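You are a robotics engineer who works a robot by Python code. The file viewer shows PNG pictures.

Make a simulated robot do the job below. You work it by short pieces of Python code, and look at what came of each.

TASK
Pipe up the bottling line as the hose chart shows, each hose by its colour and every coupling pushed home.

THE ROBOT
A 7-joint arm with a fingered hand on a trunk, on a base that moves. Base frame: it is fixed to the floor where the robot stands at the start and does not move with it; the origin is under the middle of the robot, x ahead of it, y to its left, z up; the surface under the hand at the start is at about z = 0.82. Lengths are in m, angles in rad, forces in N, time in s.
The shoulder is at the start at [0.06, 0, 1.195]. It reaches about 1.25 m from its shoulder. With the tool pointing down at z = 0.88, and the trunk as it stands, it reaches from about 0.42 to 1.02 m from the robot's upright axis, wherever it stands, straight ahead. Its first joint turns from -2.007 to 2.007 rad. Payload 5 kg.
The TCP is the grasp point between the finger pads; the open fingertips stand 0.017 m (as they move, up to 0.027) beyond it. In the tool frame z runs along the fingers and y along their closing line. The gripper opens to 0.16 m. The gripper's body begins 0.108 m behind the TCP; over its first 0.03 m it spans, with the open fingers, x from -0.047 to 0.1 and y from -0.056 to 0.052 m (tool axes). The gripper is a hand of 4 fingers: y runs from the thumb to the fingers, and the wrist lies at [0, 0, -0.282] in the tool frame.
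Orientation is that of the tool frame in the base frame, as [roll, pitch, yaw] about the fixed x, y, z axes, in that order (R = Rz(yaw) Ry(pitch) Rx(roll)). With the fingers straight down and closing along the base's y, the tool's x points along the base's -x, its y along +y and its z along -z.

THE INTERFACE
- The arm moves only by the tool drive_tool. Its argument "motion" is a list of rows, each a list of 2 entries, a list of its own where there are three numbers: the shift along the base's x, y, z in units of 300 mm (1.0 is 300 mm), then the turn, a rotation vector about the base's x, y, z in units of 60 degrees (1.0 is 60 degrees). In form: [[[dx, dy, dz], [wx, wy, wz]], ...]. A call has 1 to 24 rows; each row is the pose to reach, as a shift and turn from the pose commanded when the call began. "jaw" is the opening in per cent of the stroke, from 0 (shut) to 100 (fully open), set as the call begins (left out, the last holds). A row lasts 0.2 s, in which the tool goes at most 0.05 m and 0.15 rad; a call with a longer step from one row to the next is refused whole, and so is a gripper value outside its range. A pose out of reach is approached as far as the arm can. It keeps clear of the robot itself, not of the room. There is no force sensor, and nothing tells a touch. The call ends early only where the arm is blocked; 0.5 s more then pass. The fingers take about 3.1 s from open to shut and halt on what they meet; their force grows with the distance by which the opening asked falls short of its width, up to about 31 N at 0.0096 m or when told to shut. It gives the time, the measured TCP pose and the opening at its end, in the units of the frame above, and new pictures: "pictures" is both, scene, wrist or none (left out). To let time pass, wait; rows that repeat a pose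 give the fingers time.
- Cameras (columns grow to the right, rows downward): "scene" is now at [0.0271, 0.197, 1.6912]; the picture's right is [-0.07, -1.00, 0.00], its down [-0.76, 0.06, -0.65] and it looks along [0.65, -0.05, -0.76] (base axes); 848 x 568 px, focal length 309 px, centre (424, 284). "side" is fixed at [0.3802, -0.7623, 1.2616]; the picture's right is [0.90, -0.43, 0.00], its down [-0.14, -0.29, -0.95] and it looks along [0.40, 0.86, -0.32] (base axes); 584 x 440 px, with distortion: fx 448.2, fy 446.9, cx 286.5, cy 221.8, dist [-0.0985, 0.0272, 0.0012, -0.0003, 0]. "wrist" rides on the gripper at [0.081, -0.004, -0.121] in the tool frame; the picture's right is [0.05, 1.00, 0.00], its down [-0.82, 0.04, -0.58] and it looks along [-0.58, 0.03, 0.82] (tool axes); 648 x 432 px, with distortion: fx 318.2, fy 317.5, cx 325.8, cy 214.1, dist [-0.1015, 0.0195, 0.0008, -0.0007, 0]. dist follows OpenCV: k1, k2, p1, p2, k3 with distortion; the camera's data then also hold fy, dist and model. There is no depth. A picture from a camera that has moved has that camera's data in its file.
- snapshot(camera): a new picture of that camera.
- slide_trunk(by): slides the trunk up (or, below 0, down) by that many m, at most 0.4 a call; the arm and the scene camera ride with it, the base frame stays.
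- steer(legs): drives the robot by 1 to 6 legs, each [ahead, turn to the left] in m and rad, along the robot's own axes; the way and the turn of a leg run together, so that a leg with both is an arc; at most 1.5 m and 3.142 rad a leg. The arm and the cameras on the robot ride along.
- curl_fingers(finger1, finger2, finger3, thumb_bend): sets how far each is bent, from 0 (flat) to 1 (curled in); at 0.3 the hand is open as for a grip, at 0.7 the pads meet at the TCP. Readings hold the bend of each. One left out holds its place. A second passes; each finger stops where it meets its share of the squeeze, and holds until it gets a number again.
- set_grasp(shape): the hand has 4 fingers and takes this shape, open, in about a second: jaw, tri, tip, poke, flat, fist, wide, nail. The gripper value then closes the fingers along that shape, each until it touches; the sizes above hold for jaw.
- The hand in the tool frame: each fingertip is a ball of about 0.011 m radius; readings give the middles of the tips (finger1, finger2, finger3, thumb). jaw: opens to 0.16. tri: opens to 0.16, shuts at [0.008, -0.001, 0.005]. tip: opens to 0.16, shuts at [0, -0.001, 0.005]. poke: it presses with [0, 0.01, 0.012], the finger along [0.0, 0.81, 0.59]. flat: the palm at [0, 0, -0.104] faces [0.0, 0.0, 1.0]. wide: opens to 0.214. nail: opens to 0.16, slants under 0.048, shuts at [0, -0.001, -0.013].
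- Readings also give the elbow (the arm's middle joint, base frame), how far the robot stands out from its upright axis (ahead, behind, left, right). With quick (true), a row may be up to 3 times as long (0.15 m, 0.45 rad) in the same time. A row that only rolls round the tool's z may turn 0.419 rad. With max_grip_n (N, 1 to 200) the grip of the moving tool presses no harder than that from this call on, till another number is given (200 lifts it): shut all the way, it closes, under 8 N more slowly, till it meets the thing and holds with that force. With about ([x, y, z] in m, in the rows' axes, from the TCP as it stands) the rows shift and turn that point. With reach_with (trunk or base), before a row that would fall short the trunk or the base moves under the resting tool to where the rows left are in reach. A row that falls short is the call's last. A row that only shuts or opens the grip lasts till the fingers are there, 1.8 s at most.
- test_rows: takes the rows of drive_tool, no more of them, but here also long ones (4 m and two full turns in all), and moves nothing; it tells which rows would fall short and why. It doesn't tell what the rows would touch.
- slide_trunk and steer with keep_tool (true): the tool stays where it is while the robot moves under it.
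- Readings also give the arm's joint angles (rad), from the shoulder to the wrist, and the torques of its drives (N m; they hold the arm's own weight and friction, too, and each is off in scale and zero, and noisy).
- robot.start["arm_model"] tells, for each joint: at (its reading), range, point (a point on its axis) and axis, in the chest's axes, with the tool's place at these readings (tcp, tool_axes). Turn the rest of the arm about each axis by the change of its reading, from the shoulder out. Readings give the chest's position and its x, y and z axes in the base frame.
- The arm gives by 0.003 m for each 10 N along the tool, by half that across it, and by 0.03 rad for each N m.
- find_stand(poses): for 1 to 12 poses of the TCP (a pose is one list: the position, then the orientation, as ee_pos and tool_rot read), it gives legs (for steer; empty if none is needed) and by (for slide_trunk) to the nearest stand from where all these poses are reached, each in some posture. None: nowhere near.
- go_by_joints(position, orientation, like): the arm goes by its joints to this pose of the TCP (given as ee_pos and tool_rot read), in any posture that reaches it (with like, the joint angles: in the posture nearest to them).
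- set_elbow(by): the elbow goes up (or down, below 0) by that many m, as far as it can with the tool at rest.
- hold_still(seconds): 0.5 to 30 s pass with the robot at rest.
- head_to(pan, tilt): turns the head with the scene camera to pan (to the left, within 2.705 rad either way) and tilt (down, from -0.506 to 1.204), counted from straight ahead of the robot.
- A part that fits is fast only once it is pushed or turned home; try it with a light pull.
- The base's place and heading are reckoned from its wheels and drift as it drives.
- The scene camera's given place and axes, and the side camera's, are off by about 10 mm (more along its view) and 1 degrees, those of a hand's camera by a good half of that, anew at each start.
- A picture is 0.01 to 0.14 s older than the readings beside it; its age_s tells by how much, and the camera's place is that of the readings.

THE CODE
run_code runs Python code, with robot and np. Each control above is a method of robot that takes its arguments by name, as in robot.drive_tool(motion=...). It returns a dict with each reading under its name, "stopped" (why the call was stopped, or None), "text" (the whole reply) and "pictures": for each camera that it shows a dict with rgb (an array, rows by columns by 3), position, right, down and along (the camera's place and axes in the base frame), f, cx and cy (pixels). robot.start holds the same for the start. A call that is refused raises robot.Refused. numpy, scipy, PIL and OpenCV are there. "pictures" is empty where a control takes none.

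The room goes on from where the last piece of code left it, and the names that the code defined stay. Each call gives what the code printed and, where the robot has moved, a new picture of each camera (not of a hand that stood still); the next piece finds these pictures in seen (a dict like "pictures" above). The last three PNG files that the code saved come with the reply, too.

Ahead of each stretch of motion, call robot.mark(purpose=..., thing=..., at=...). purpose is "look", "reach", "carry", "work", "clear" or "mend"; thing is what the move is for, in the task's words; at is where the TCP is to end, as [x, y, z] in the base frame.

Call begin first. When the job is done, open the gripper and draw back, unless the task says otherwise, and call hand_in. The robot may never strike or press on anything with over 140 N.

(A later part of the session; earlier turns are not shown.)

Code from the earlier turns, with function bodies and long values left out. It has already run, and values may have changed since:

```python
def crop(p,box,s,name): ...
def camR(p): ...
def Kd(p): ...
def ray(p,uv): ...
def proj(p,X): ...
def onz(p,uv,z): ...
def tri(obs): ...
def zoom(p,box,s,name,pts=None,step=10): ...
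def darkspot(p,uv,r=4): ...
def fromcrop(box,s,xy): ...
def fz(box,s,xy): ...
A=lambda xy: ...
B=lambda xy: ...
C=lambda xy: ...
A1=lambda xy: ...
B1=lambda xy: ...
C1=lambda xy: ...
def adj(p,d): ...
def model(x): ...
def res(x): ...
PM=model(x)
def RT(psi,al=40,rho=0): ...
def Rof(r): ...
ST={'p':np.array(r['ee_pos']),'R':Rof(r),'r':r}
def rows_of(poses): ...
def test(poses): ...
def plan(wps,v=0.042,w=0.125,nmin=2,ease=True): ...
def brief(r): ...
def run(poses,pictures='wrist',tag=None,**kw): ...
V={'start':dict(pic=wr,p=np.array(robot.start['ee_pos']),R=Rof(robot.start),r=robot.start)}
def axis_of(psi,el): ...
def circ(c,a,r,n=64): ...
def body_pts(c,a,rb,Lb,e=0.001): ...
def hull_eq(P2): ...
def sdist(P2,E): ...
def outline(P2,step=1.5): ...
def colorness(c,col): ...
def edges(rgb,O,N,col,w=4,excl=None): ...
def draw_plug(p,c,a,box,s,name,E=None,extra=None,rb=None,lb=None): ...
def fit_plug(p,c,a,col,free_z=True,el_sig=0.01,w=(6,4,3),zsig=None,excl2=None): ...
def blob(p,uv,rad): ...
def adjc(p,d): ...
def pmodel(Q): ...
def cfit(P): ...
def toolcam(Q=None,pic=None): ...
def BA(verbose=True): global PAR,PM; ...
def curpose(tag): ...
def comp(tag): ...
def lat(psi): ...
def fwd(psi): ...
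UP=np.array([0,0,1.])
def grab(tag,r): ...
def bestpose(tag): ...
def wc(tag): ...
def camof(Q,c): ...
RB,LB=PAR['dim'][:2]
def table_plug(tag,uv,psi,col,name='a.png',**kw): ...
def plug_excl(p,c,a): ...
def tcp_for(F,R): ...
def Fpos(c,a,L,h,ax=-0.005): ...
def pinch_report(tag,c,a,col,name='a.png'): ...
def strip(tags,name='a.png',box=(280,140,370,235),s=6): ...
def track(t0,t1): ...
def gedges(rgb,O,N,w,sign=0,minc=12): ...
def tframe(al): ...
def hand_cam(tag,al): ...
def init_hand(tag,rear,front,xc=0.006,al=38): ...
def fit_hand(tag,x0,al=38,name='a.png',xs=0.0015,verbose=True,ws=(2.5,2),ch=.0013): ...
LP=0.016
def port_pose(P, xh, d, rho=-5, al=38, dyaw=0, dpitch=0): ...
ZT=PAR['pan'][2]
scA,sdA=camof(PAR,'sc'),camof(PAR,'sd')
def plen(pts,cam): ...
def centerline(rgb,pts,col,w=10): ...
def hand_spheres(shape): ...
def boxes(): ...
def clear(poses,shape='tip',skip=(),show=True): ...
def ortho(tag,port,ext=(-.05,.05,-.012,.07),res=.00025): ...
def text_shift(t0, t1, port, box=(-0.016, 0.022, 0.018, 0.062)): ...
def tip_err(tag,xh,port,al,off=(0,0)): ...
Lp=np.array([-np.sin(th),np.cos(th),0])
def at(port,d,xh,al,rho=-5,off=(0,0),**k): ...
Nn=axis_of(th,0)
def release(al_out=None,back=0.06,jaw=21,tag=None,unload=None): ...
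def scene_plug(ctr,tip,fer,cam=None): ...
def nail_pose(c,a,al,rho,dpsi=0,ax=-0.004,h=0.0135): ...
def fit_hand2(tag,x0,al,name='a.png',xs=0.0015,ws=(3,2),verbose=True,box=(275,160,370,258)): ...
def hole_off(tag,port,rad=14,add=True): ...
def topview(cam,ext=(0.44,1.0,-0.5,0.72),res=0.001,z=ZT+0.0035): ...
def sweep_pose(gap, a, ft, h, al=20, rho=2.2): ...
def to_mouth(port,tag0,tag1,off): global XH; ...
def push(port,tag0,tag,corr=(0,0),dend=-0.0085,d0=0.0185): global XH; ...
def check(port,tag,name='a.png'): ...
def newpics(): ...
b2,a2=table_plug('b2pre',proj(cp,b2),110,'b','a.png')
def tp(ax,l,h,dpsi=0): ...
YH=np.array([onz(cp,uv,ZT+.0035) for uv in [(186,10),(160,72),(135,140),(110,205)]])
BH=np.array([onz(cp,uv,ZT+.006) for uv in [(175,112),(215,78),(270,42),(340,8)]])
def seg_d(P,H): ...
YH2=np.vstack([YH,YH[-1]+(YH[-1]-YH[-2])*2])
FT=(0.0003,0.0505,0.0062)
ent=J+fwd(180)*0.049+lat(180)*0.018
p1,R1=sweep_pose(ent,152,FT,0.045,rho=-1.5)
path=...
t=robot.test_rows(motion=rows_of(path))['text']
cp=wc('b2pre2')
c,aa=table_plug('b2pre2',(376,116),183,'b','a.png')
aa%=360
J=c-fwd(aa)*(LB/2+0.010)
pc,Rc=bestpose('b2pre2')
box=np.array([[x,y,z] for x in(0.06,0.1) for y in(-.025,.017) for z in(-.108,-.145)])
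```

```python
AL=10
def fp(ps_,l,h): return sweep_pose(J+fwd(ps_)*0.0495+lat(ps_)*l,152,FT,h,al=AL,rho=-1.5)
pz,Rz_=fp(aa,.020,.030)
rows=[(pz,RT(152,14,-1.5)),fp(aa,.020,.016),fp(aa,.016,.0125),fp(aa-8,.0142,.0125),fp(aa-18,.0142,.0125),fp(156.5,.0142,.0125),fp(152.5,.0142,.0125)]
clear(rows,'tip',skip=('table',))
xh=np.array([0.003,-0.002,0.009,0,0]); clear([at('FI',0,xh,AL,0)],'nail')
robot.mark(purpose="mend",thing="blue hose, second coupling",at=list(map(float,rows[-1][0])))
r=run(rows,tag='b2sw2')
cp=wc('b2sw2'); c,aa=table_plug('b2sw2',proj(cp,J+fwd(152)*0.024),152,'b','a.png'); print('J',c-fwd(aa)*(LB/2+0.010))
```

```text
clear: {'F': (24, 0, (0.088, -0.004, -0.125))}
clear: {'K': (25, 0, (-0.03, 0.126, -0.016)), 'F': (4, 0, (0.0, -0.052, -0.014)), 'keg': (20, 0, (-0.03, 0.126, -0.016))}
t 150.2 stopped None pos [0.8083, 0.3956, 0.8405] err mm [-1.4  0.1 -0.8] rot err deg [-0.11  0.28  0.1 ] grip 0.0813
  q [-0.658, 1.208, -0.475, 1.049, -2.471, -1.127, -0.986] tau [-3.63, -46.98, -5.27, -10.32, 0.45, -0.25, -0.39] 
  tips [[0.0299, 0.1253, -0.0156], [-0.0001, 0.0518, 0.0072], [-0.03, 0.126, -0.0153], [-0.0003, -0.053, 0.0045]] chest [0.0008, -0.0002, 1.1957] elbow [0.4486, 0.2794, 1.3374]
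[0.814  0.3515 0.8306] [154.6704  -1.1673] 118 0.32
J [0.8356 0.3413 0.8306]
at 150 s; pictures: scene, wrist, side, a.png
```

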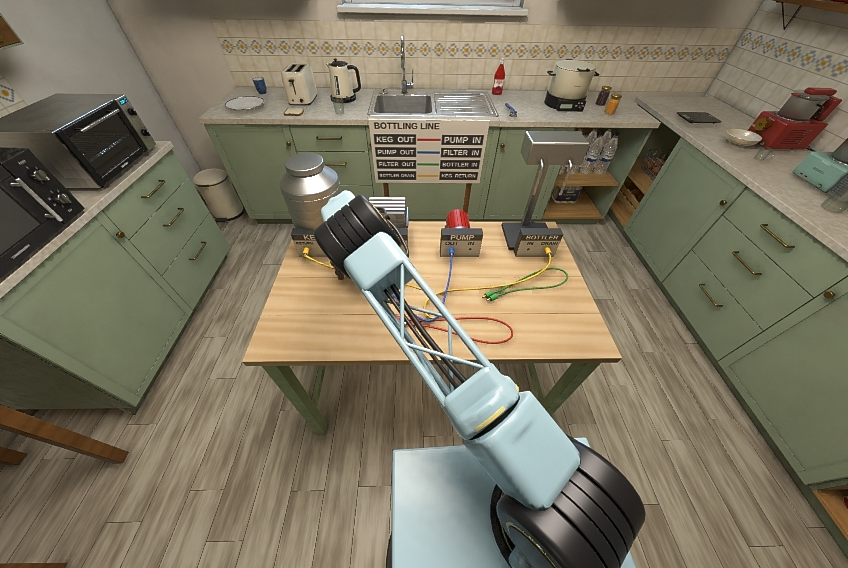

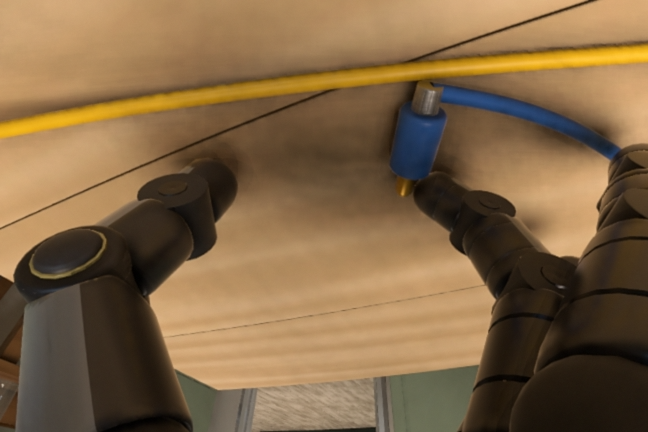

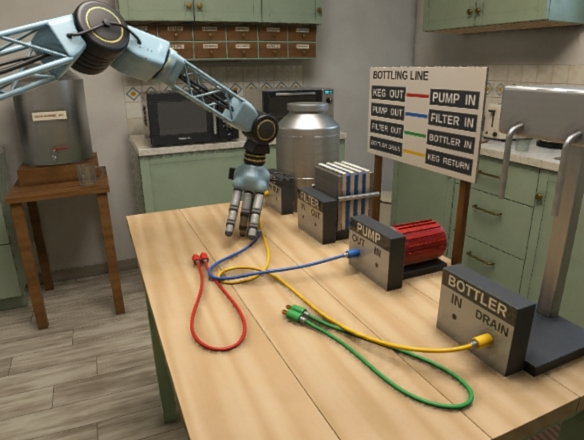

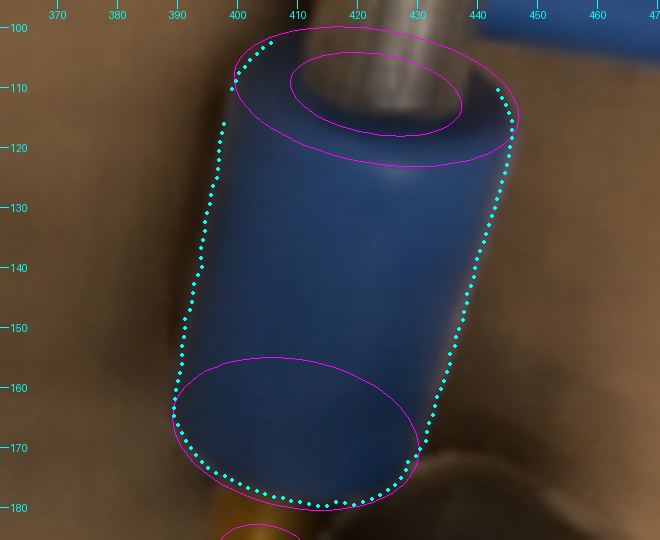

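```python
b2,a2=c,aa
pg,Rg=nail_pose(b2,a2,AL,2.2,dpsi=0.5,ax=-0.0045,h=0.0118); pp=pg+UP*0.022
robot.mark(purpose="reach",thing="blue hose, second coupling",at=list(map(float,pg)))
path=plan([(ST['p']+lat(152)*0.018+UP*0.004-fwd(152)*.002,ST['R']),(pp,Rg)],v=0.0125,w=0.04); print(len(path))
clear(path+[(pg,Rg)],'nail',skip=('table',))
r=run(path,jaw=18,tag='b2pre3')
b2,a2=pinch_report('b2pre3',b2,a2,'b'); a2%=360
```

```text
6
clear: {'F': (16, 6, (0.088, -0.004, -0.125))}
t 152.0 stopped None pos [0.8146, 0.3499, 0.8423] err mm [-0.8  0.9 -0.3] rot err deg [ 0.01  0.1  -0.04] grip 0.0293
  q [-0.642, 1.218, -0.524, 1.044, -2.494, -1.183, -1.052] tau [-4.55, -48.21, -6.25, -10.23, -0.06, -0.52, -0.32] 
  tips [[0.0299, 0.1253, -0.0156], [0.0004, 0.0246, -0.0118], [-0.0297, 0.1243, -0.0143], [0.0009, -0.0279, -0.0143]] chest [0.0009, -0.0001, 1.1954] elbow [0.4602, 0.2705, 1.3315]
[0.8118 0.3518 0.8275] [153.6176   0.0643] 80 0.51
[[-38.7 124.5  30.1]
 [ -6.5  24.6  27.6]
 [ 20.2 124.6  39.2]
 [ -6.1 -28.   27.9]] [0.0362 0.0337 0.0453 0.0341]
at 152 s; pictures: scene, wrist, side, a.png
```

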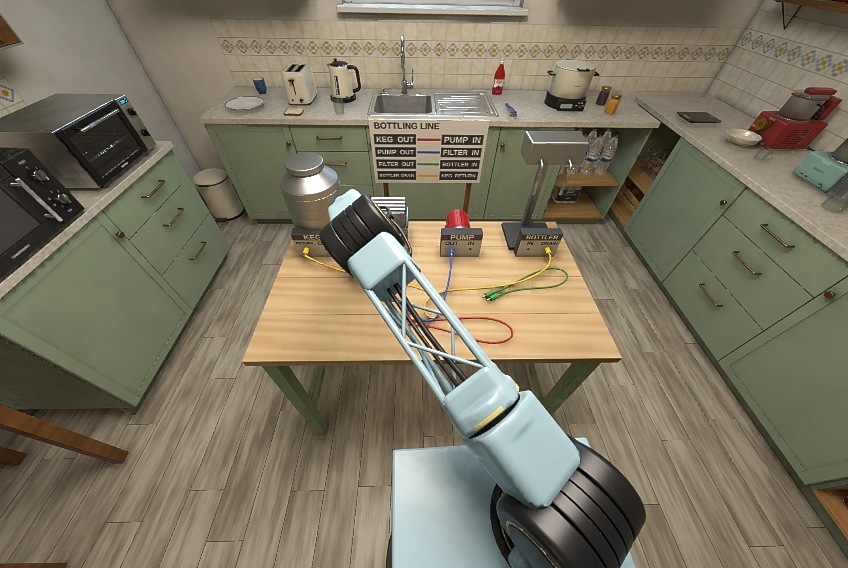

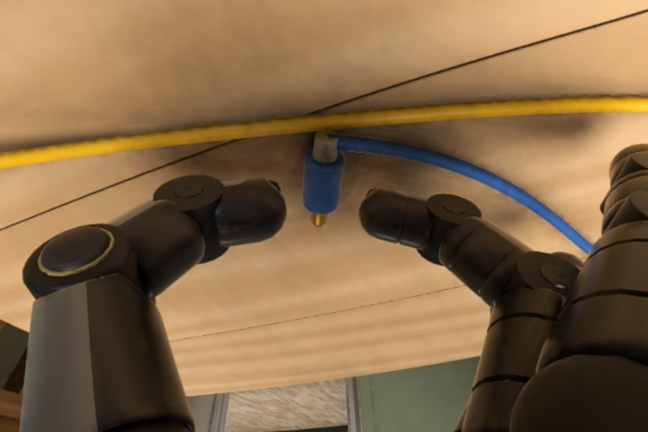

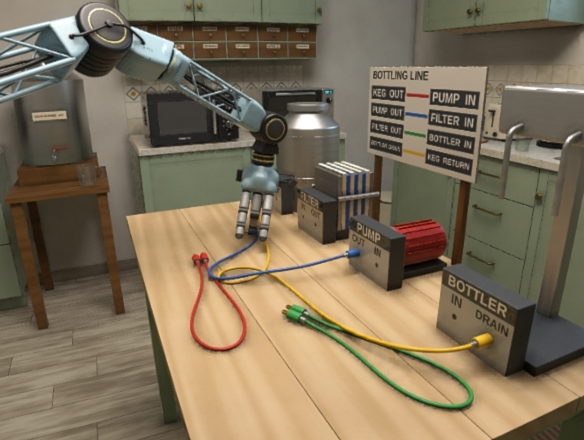

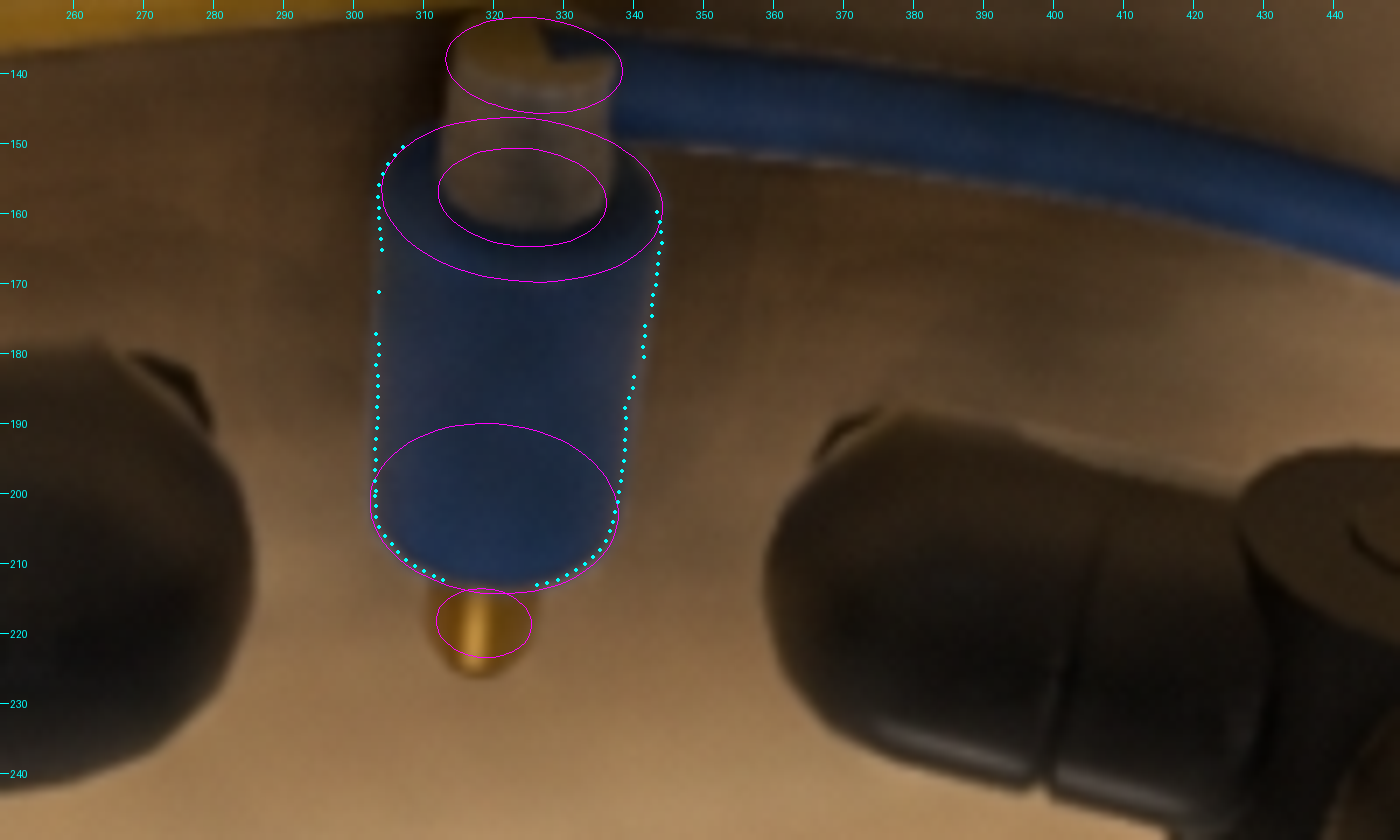

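```python
pg=pg+fwd(a2)*0.0003
r=run([(pg+UP*h,Rg) for h in (.013,.004,0)],pictures=None)
r=run([(pg,Rg)],jaw=0,tag='b2c')
zoom(V['b2c']['pic'],(250,130,420,270),7,'b.png')
```

```text
t 153.1 stopped None pos [0.816, 0.3496, 0.822] err mm [0.8 0.5 1.4] rot err deg [ 0.01  0.1  -0.04] grip 0.0294
  q [-0.637, 1.246, -0.518, 1.033, -2.485, -1.166, -1.056] tau [-5.18, -48.24, -7.09, -10.28, 0.07, -0.49, -0.3] 
  tips [[0.0299, 0.1253, -0.0156], [0.0004, 0.0246, -0.0118], [-0.03, 0.1231, -0.0128], [0.0003, -0.0268, -0.0132]] chest [0.0009, -0.0001, 1.1954] elbow [0.46, 0.2704, 1.3189]
t 154.6 stopped None pos [0.816, 0.3493, 0.8219] err mm [0.8 0.2 1.3] rot err deg [-0.32  0.06 -0.22] grip 0.0123
  q [-0.639, 1.248, -0.522, 1.033, -2.485, -1.168, -1.052] tau [-5.21, -46.79, -5.57, -11.11, 0.19, -0.38, -0.29] 
  tips [[0.03, 0.117, -0.008], [-0.0001, 0.0139, -0.0134], [-0.0303, 0.1109, -0.0036], [0.0003, -0.0203, -0.0151]] chest [0.0009, -0.0001, 1.1954] elbow [0.4637, 0.2699, 1.3194]
at 155 s; pictures: scene, wrist, side, b.png
```

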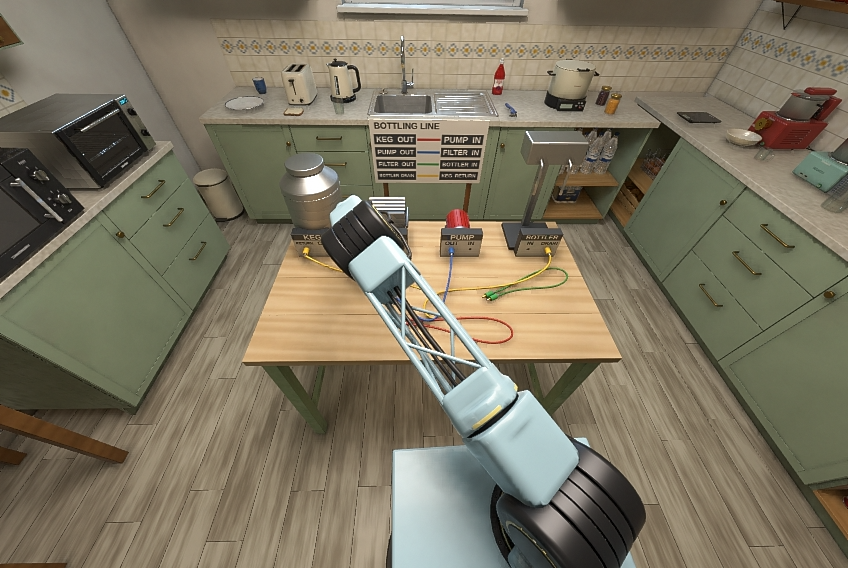

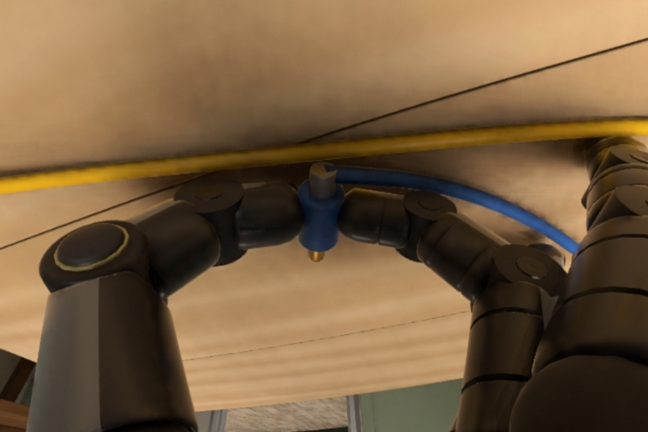

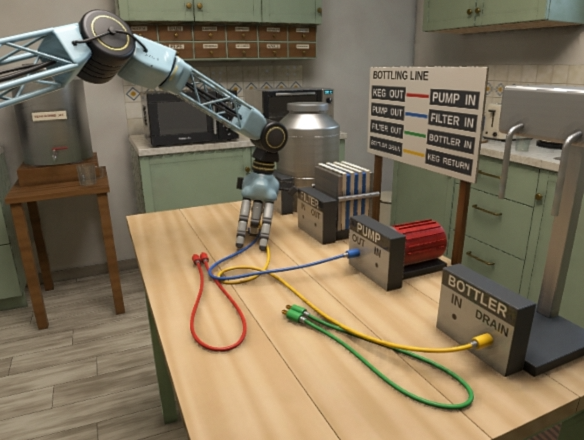

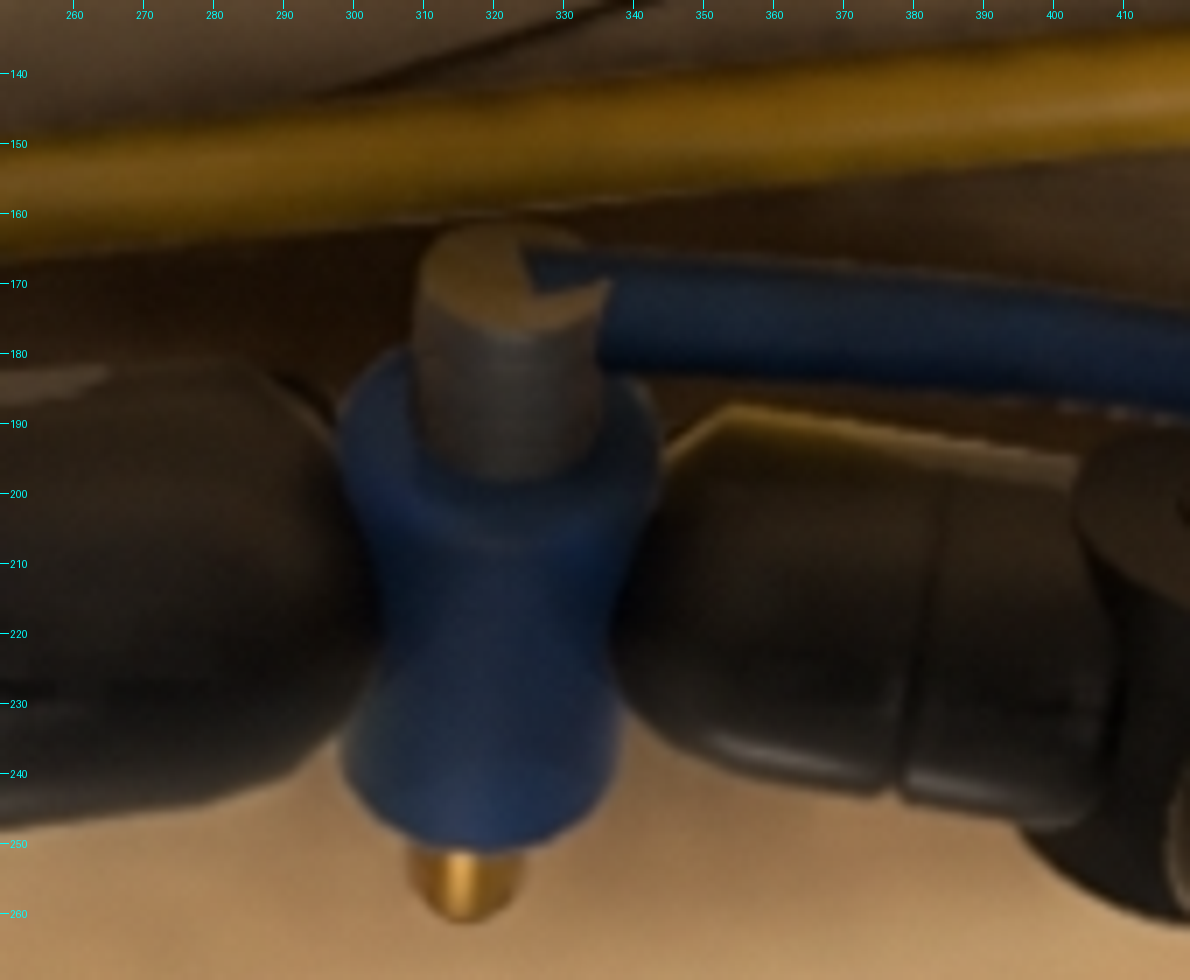

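```python
robot.mark(purpose="carry",thing="blue hose coupling to FILTER IN",at=list(map(float,PM['FI']-Nn*0.06)))
r=robot.curl_fingers(finger1=0,finger3=0); print(r['fingertips'],r['grip_width'])
r=run([(pg+UP*h,Rg) for h in (.005,.013,.023,.035)],tag='b2l')
x0=init_hand('b2l',(321,191),(317.5,251),0.002,AL); print(x0)
XH=fit_hand2('b2l',x0,AL,box=(275,155,370,270))
RHO=0
ps,Rs=at('FI',LP+0.028,XH,AL,RHO); print(ps)
path=plan([(ST['p']+[-0.002,0,0.028],RT(145,AL,2)),((0.82,0.338,0.895),RT(100,AL,0)),((0.845,0.322,0.885),RT(45,AL,0)),(ps+[-0.012,0.002,0.008],RT(5,AL,0)),(ps,Rs)],v=0.028,w=0.135)
print(len(path)); clear(path,'nail'); clear([at('FI',0,XH,AL,RHO)],'nail')
print(robot.test_rows(motion=rows_of(path[1::2]+[at('FI',-0.009,XH,AL,RHO)]))['text'])
```

```text
[[0.0304, 0.1261, -0.0157], [-0.0001, 0.0139, -0.0134], [-0.0302, 0.1271, -0.0171], [0.0003, -0.0203, -0.0151]] 0.1337
t 156.8 stopped None pos [0.8158, 0.3483, 0.8556] err mm [ 0.6 -0.8 -0. ] rot err deg [ 0.04 -0.11 -0.24] grip 0.1333
  q [-0.646, 1.203, -0.534, 1.049, -2.492, -1.197, -1.054] tau [-5.44, -48.44, -6.95, -11.49, -0.15, -0.6, -0.22] 
  tips [[0.0304, 0.1261, -0.0157], [-0.0001, 0.0139, -0.0134], [-0.0302, 0.1271, -0.0171], [0.0003, -0.0203, -0.0151]] chest [0.0011, -0.0001, 1.1954] elbow [0.4547, 0.2705, 1.3403]
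[ 0.002  -0.002   0.0097 -0.0157 -0.0111]
b2l c mm [ 1.6 -1.7  9.2] yaw,pitch [-0.9  1.7] tip [28.5 -2.1 10. ] 83 32 28 28 rms 0.37 pin bias -0.0 pads [-2.6 14. ]
[0.893  0.3116 0.8555]
22
clear: {}
clear: {'K': (25, 0, (-0.03, 0.126, -0.016)), 'F': (2, 0, (0.0, -0.052, -0.014)), 'keg': (20, 0, (-0.03, 0.126, -0.016)), 'stack': (26, 0, (-0.032, -0.041, -0.123))}
every row is in reach
fingertips at the last pose, as now bent (base frame): [[0.917, 0.436, 0.867], [0.944, 0.323, 0.868], [0.977, 0.435, 0.877], [0.943, 0.289, 0.87]]
at 157 s; pictures: scene, wrist, side, a.png
```

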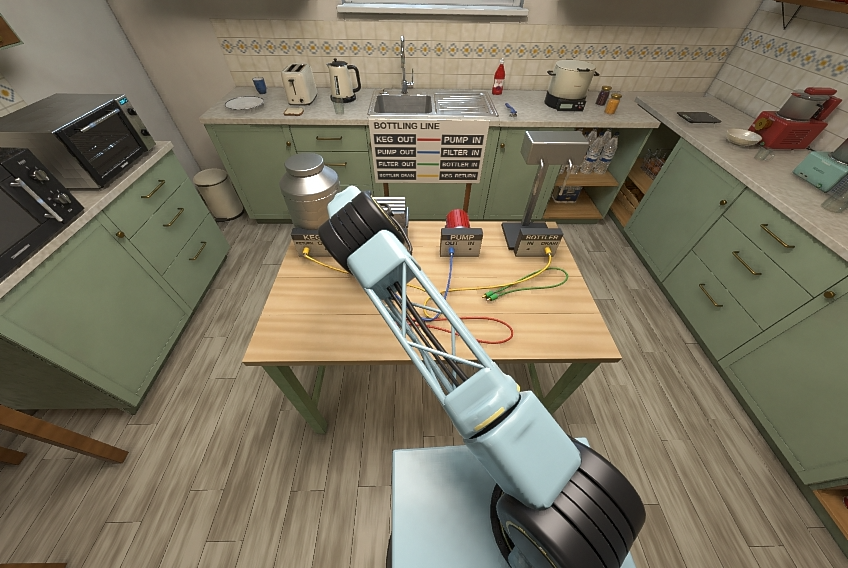

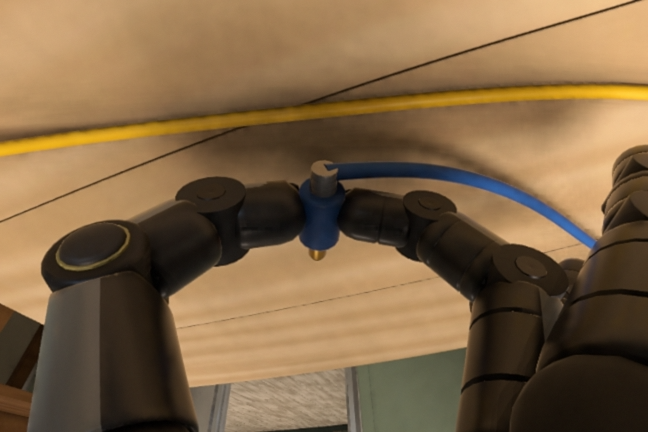

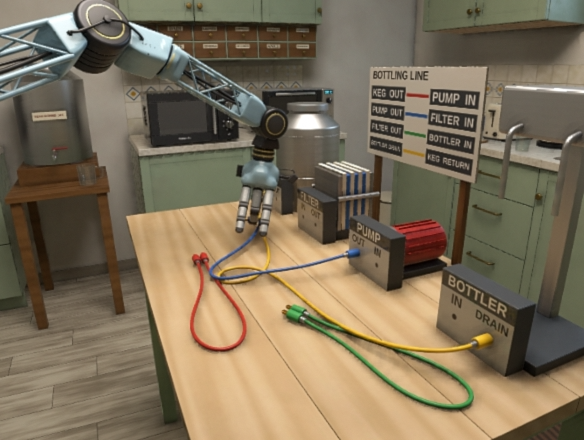

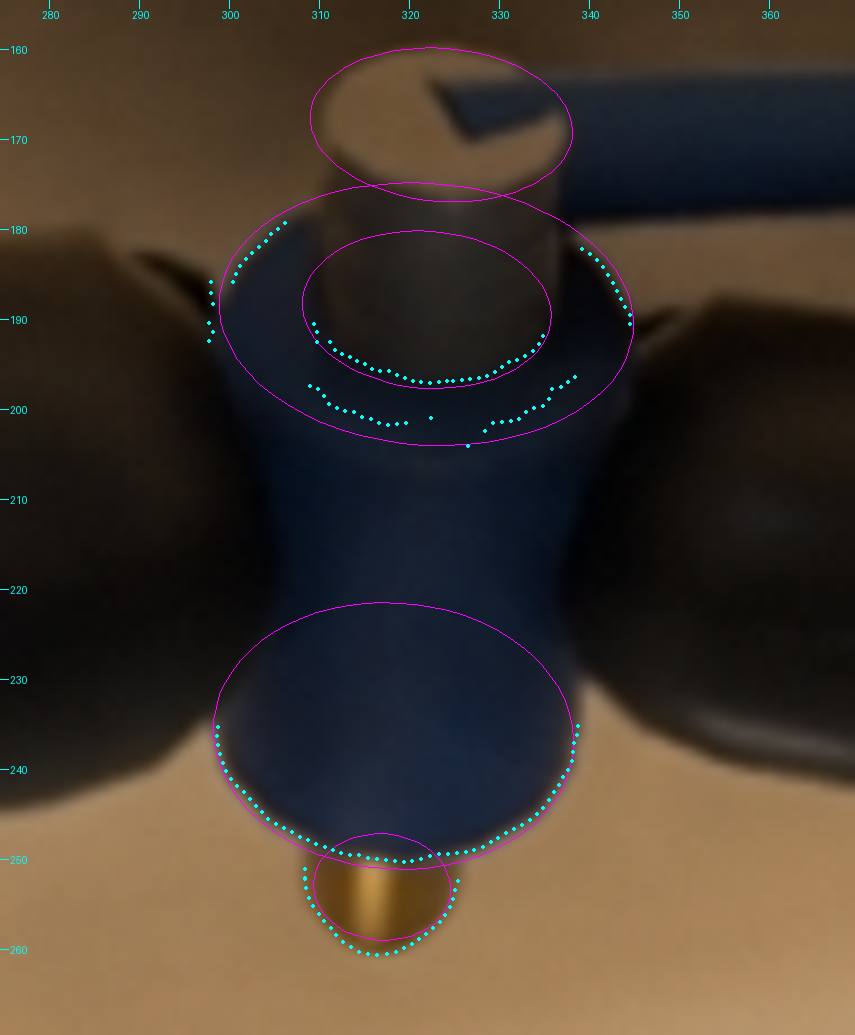

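```python
r=run(path,tag='b2s')
XC=0.0016
XH=fit_hand2('b2s',np.r_[XC,XH[1:]],AL,ws=(4,3,2),box=(275,155,370,290))
off=hole_off('b2s','FI',rad=12)
tip_err('b2s',XH,'FI',AL,off)
```

```text
t 162.1 stopped None pos [0.8909, 0.3109, 0.8563] err mm [-2.1 -0.7  0.8] rot err deg [-0.23 -0.17  0.08] grip 0.1332
  q [-0.834, 1.325, -0.995, 1.155, -2.046, -1.028, 1.44] tau [-3.66, -46.84, -13.05, -7.35, 0.1, 0.08, -0.4] 
  tips [[0.0304, 0.1261, -0.0157], [-0.0001, 0.0139, -0.0134], [-0.0302, 0.1271, -0.0171], [0.0003, -0.0203, -0.0151]] chest [-0.0001, -0.0001, 1.1942] elbow [0.4153, 0.3394, 1.294]
b2s c mm [ 1.4 -1.7  9.4] yaw,pitch [-1.   1.6] tip [28.2 -2.1 10.1] 82 33 34 29 rms 0.43 pin bias -0.7 pads [-2.6 14. ]
FI hole [314.7724 289.3282] [15.3 17.9] off mm [-0.3316 -0.3112]
face gap 46.3 mm; tip left -0.5 up 1.1; yaw -0.0 pitch 0.1
at 162 s; pictures: scene, wrist, side, a.png
```

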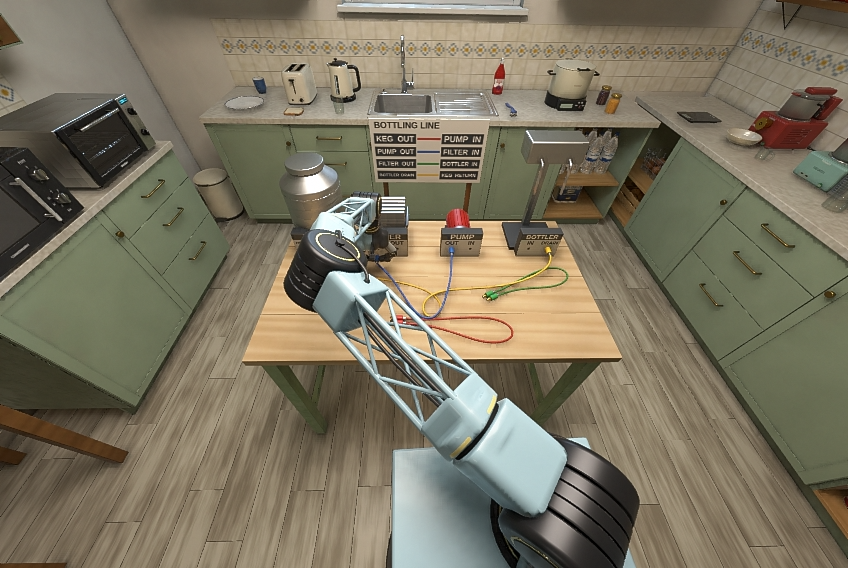

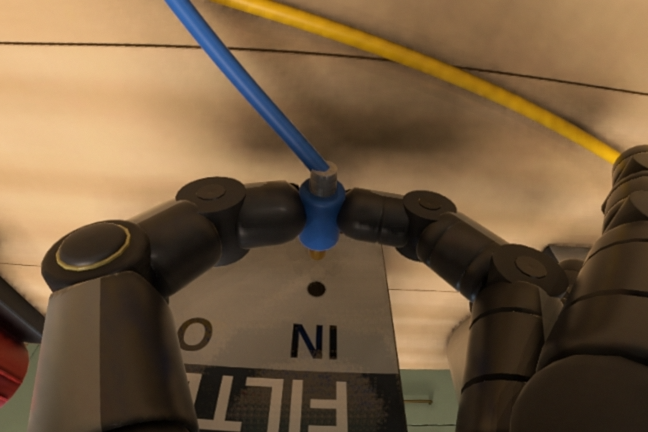

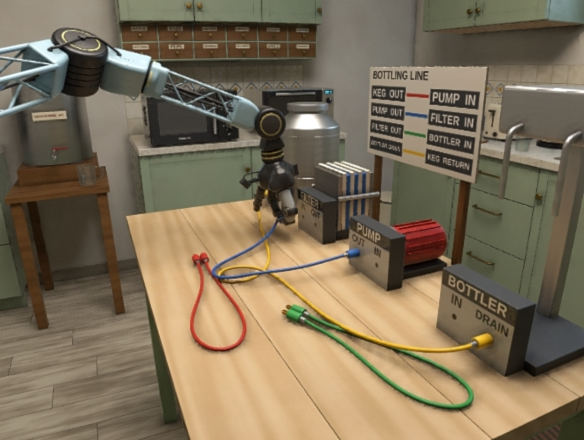

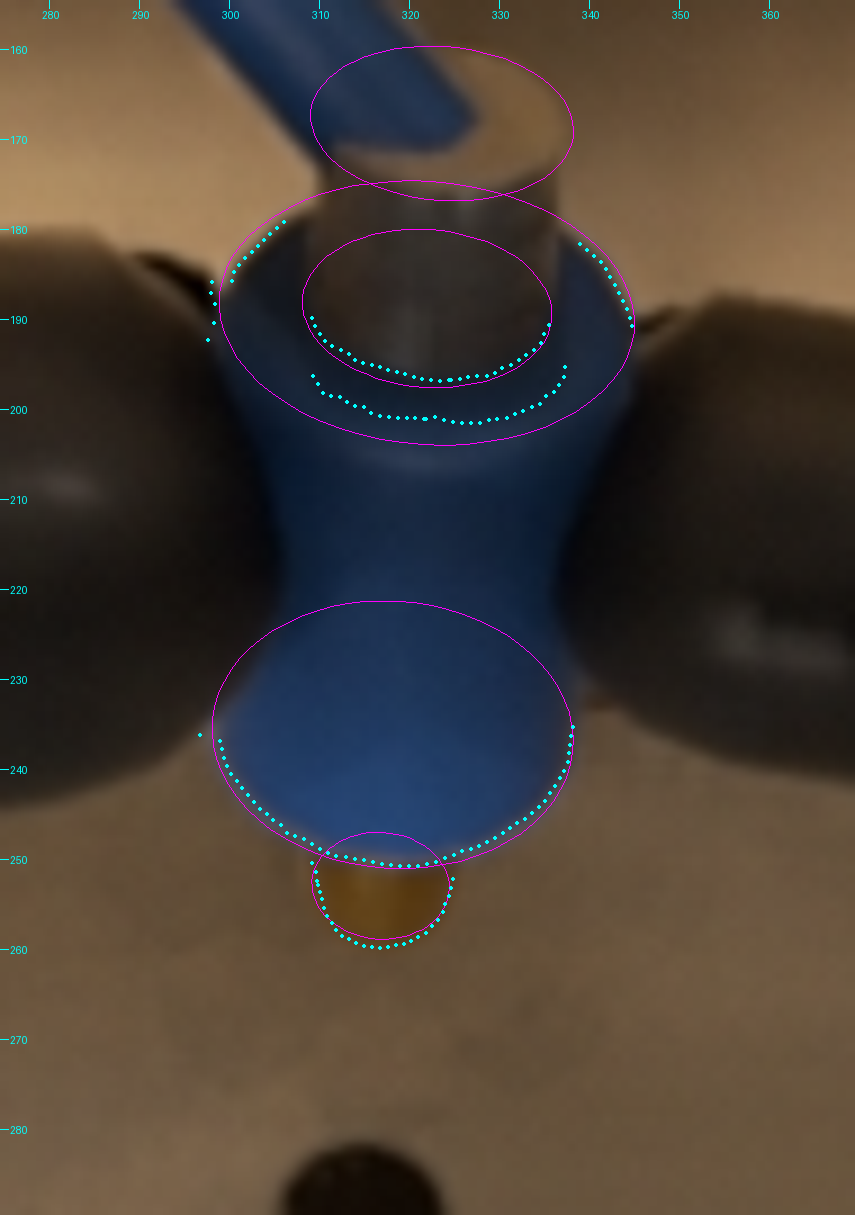

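```python
def to_mouth(port,tag0,tag1,off,frac=0.5):
    global XH
    robot.mark(purpose="work",thing="coupling into "+port,at=list(map(float,at(port,0,XH,AL,RHO,off*frac)[0])))
    r=run([at(port,d,XH,AL,RHO,off*frac) for d in (0.034,0.023,0.0185)],tag=tag1)
    XH=fit_hand2(tag1,np.r_[XC,XH[1:]],AL,box=(275,160,370,280))
    sh,mx=text_shift(tag0,tag1,port); print('text shift',sh*1e3,mx)
    return tip_err(tag1,XH,port,AL,off+sh)
def push(port,tag,corr=(0,0),dend=-0.0085,d0=0.0185):
    p0,R0=ST['p']+corr[0]*Lp+corr[1]*UP,ST['R']
    r=run([(p0+Nn*(d0-d),R0) for d in (0.013,0.007,0.001,-0.004,dend)],tag=tag)
    x=fit_hand2(tag,XH,AL,ws=(4,3,2),xs=0.004)
    print('lag mm',(ST['p']-np.array(r['ee_pos']))@Nn*1e3)
    tip_err(tag,x,port,AL); return x
face,tip=to_mouth('FI','b2s','b2i',off,frac=1.0)
```

```text
t 163.2 stopped None pos [0.9188, 0.31, 0.854] err mm [ 0.1 -0.1 -1. ] rot err deg [-0.29  0.03  0.06] grip 0.1332
  q [-0.782, 1.361, -1.004, 1.044, -2.056, -1.066, 1.482] tau [-4.65, -48.2, -13.16, -6.92, 0.1, 0.17, -0.21] 
  tips [[0.0304, 0.1261, -0.0157], [-0.0001, 0.0139, -0.0134], [-0.0302, 0.1271, -0.0171], [0.0003, -0.0203, -0.0151]] chest [0.0001, -0.0001, 1.1942] elbow [0.4353, 0.3187, 1.2755]
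b2i c mm [ 1.  -1.7 10. ] yaw,pitch [-0.8  2.2] tip [27.8 -2.1 11. ] 88 30 29 30 rms 0.44 pin bias -0.4 pads [-2.6 14. ]
text shift [ 0.75 -0.25] 0.8922995924949646
face gap 19.3 mm; tip left -0.8 up 0.5; yaw 0.3 pitch 0.7
at 163 s; pictures: scene, wrist, side, a.png
```

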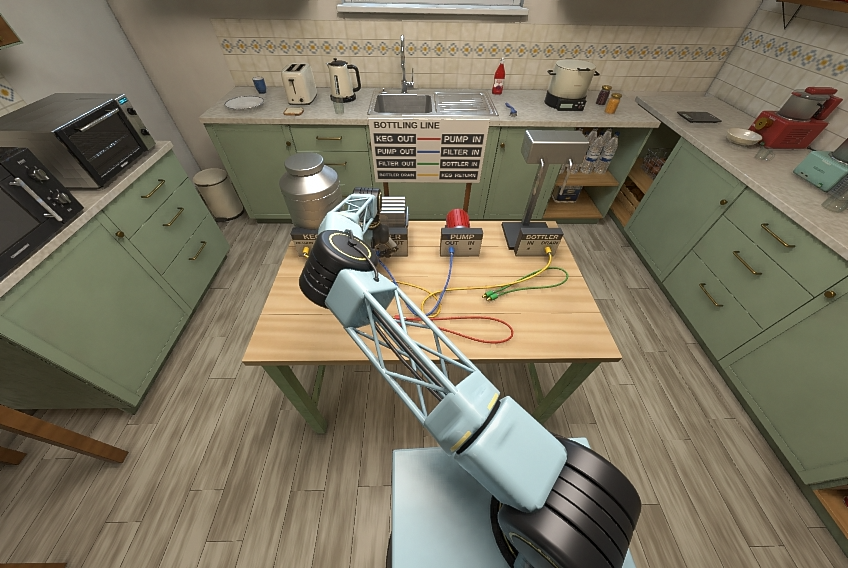

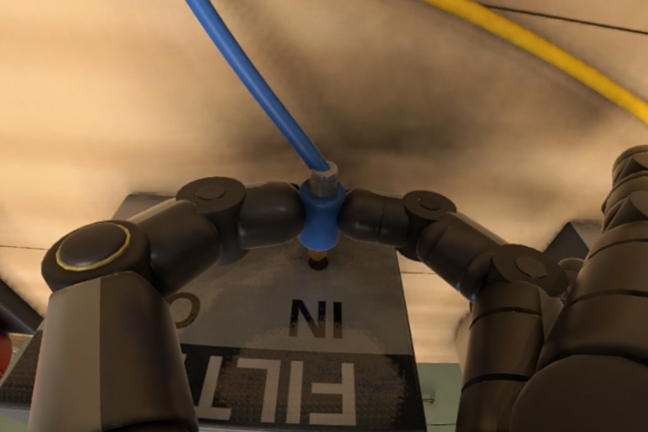

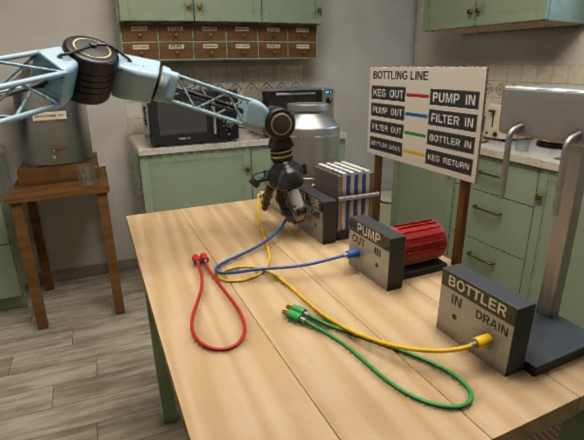

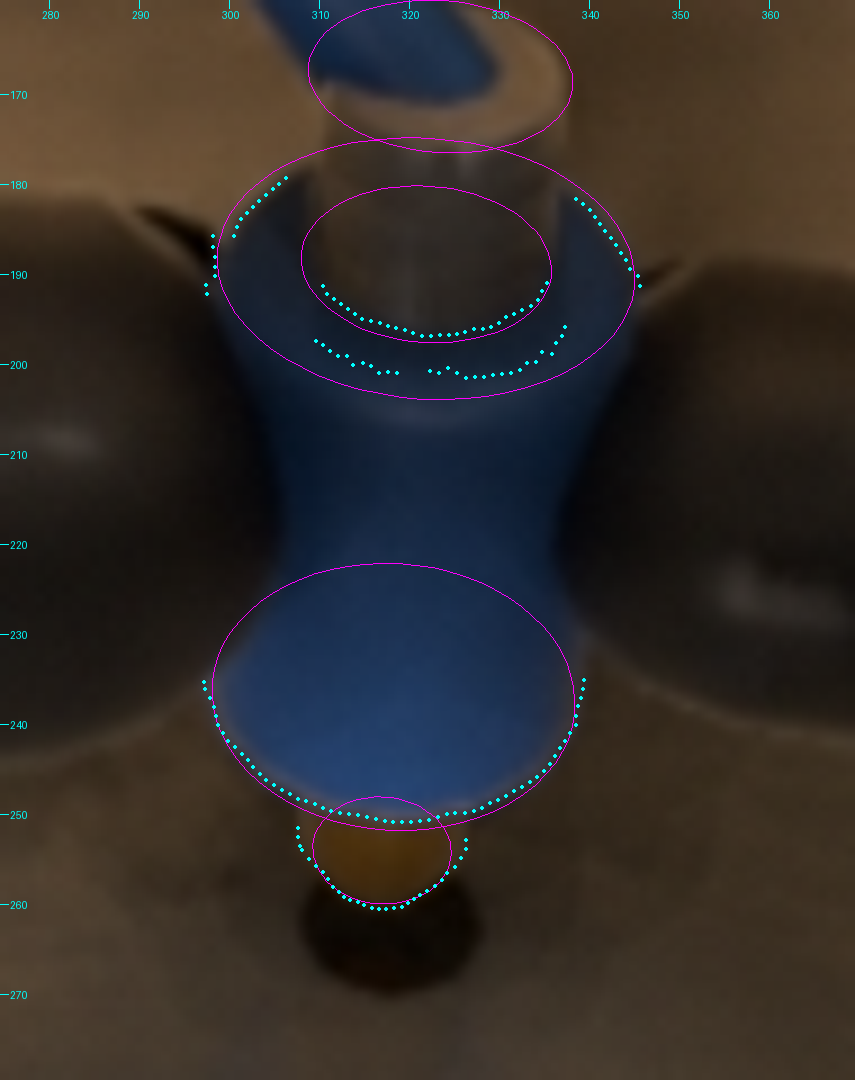

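```python
x=push('FI','b2p',corr=(0.0006,0))
```

```text
t 164.4 stopped None pos [0.9384, 0.3094, 0.8557] err mm [-7.3 -0.1  0.7] rot err deg [-0.29 -0.08  0.06] grip 0.1332
  q [-0.731, 1.395, -1.012, 0.932, -2.063, -1.103, 1.525] tau [0.9, -51.51, -15.51, -11.45, 1.04, 6.07, -0.3] 
  tips [[0.0304, 0.1261, -0.0157], [-0.0001, 0.0139, -0.0134], [-0.0302, 0.1271, -0.0171], [0.0003, -0.0203, -0.0151]] chest [-0.0024, -0.0003, 1.1948] elbow [0.4524, 0.3054, 1.2602]
b2p c mm [-0.4 -1.7 10. ] yaw,pitch [-0.3  2. ] tip [26.4 -1.8 10.9] 86 33 33 6 rms 0.74 pin bias -0.4 pads [-2.6 14. ]
lag mm 7.324386172468473
face gap 0.5 mm; tip left 0.1 up 1.8; yaw 0.7 pitch 0.6
at 164 s; pictures: scene, wrist, side, a.png
```

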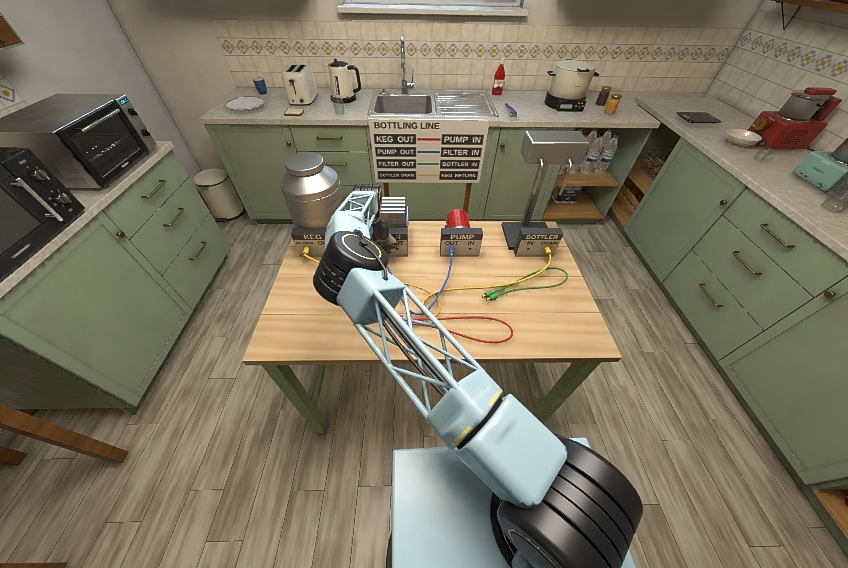

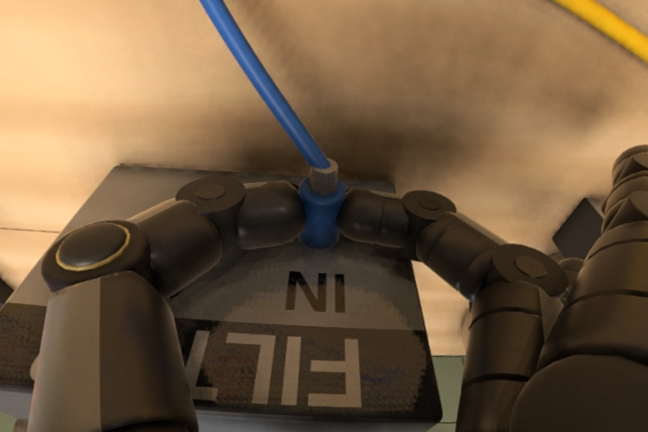

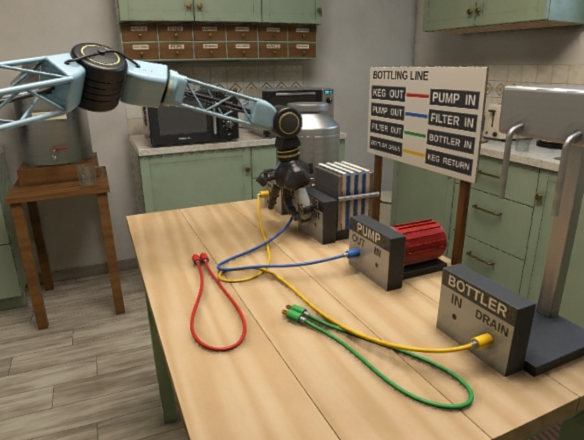

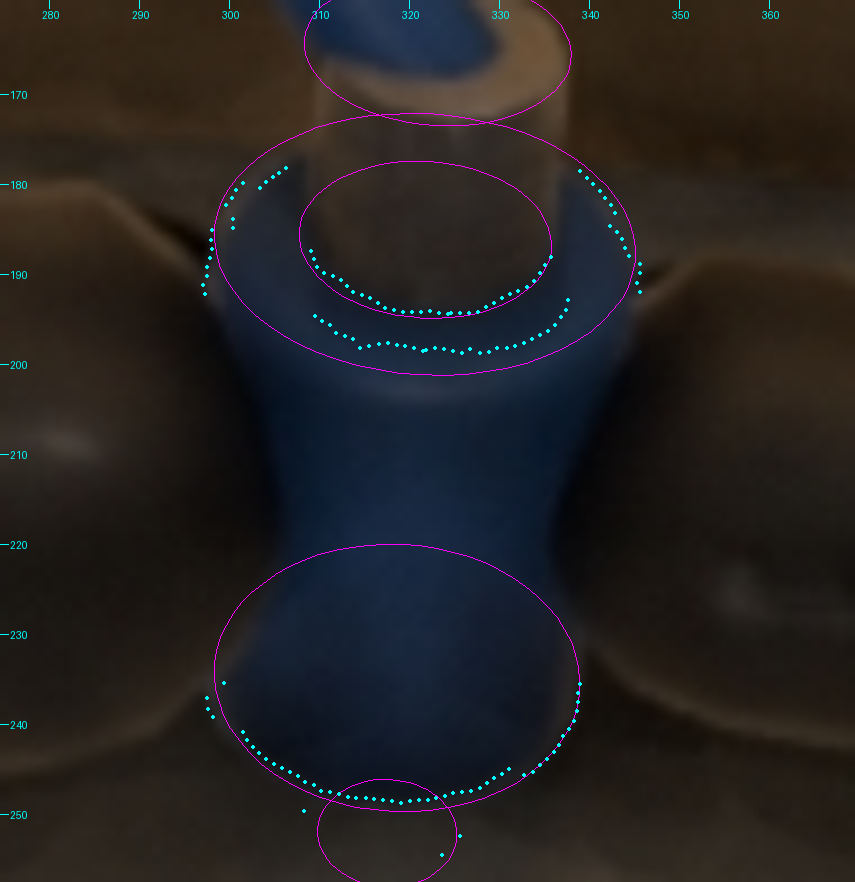

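```python
def release2(tag,jaw=19,up=0.07,back=0.018):
    pm=np.array(ST['r']['ee_pos']); R0=ST['R']; p0=ST['p']+Nn*((pm-ST['p'])@Nn-0.001)
    d=UP*up-Nn*back
    robot.mark(purpose="clear",thing="coupling",at=list(map(float,p0+d)))
    run([(p0,R0)],pictures=None)
    return run([(p0,R0),(p0,R0),(p0+d*.09,R0),(p0+d*.36,R0),(p0+d,R0)],jaw=jaw,tag=tag)
r=release2('fi_rel',back=0.03)
check('FI','fi_rel')
newpics(); zoom(scA,(375,295,445,340),14,'b.png',step=5); zoom(sdA,(180,240,260,300),12,'c.png',step=10)
```

```text
t 165.0 stopped None pos [0.9379, 0.3088, 0.8561] err mm [ 0.5 -1.1  1.1] rot err deg [-0.07 -0.32  0.15] grip 0.1332
  q [-0.742, 1.388, -1.011, 0.955, -2.058, -1.093, 1.515] tau [-2.7, -44.7, -11.42, -5.98, -0.26, 0.04, -0.17] 
  tips [[0.0304, 0.1261, -0.0157], [-0.0001, 0.0139, -0.0134], [-0.0302, 0.1271, -0.0171], [0.0003, -0.0203, -0.0151]] chest [0.0019, -0.0014, 1.1942] elbow [0.4483, 0.3046, 1.26]
t 167.5 stopped None pos [0.908, 0.3101, 0.9243] err mm [ 0.6 -1.1 -0.7] rot err deg [ 0.   -0.21  0.27] grip 0.0318
  q [-0.819, 1.276, -1.045, 1.1, -2.077, -1.121, 1.468] tau [-4.65, -48.08, -14.9, -8.13, -0.03, 0.13, -0.21] 
  tips [[0.0305, 0.1246, -0.0151], [0.0004, 0.0254, -0.0122], [-0.0301, 0.1247, -0.0145], [0.0002, -0.0284, -0.0142]] chest [0.0023, -0.0013, 1.1941] elbow [0.4192, 0.3282, 1.3176]
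[0.0279 0.1973 1.6902]
at 168 s; pictures: scene, wrist, side, a.png, b.png, c.png
```

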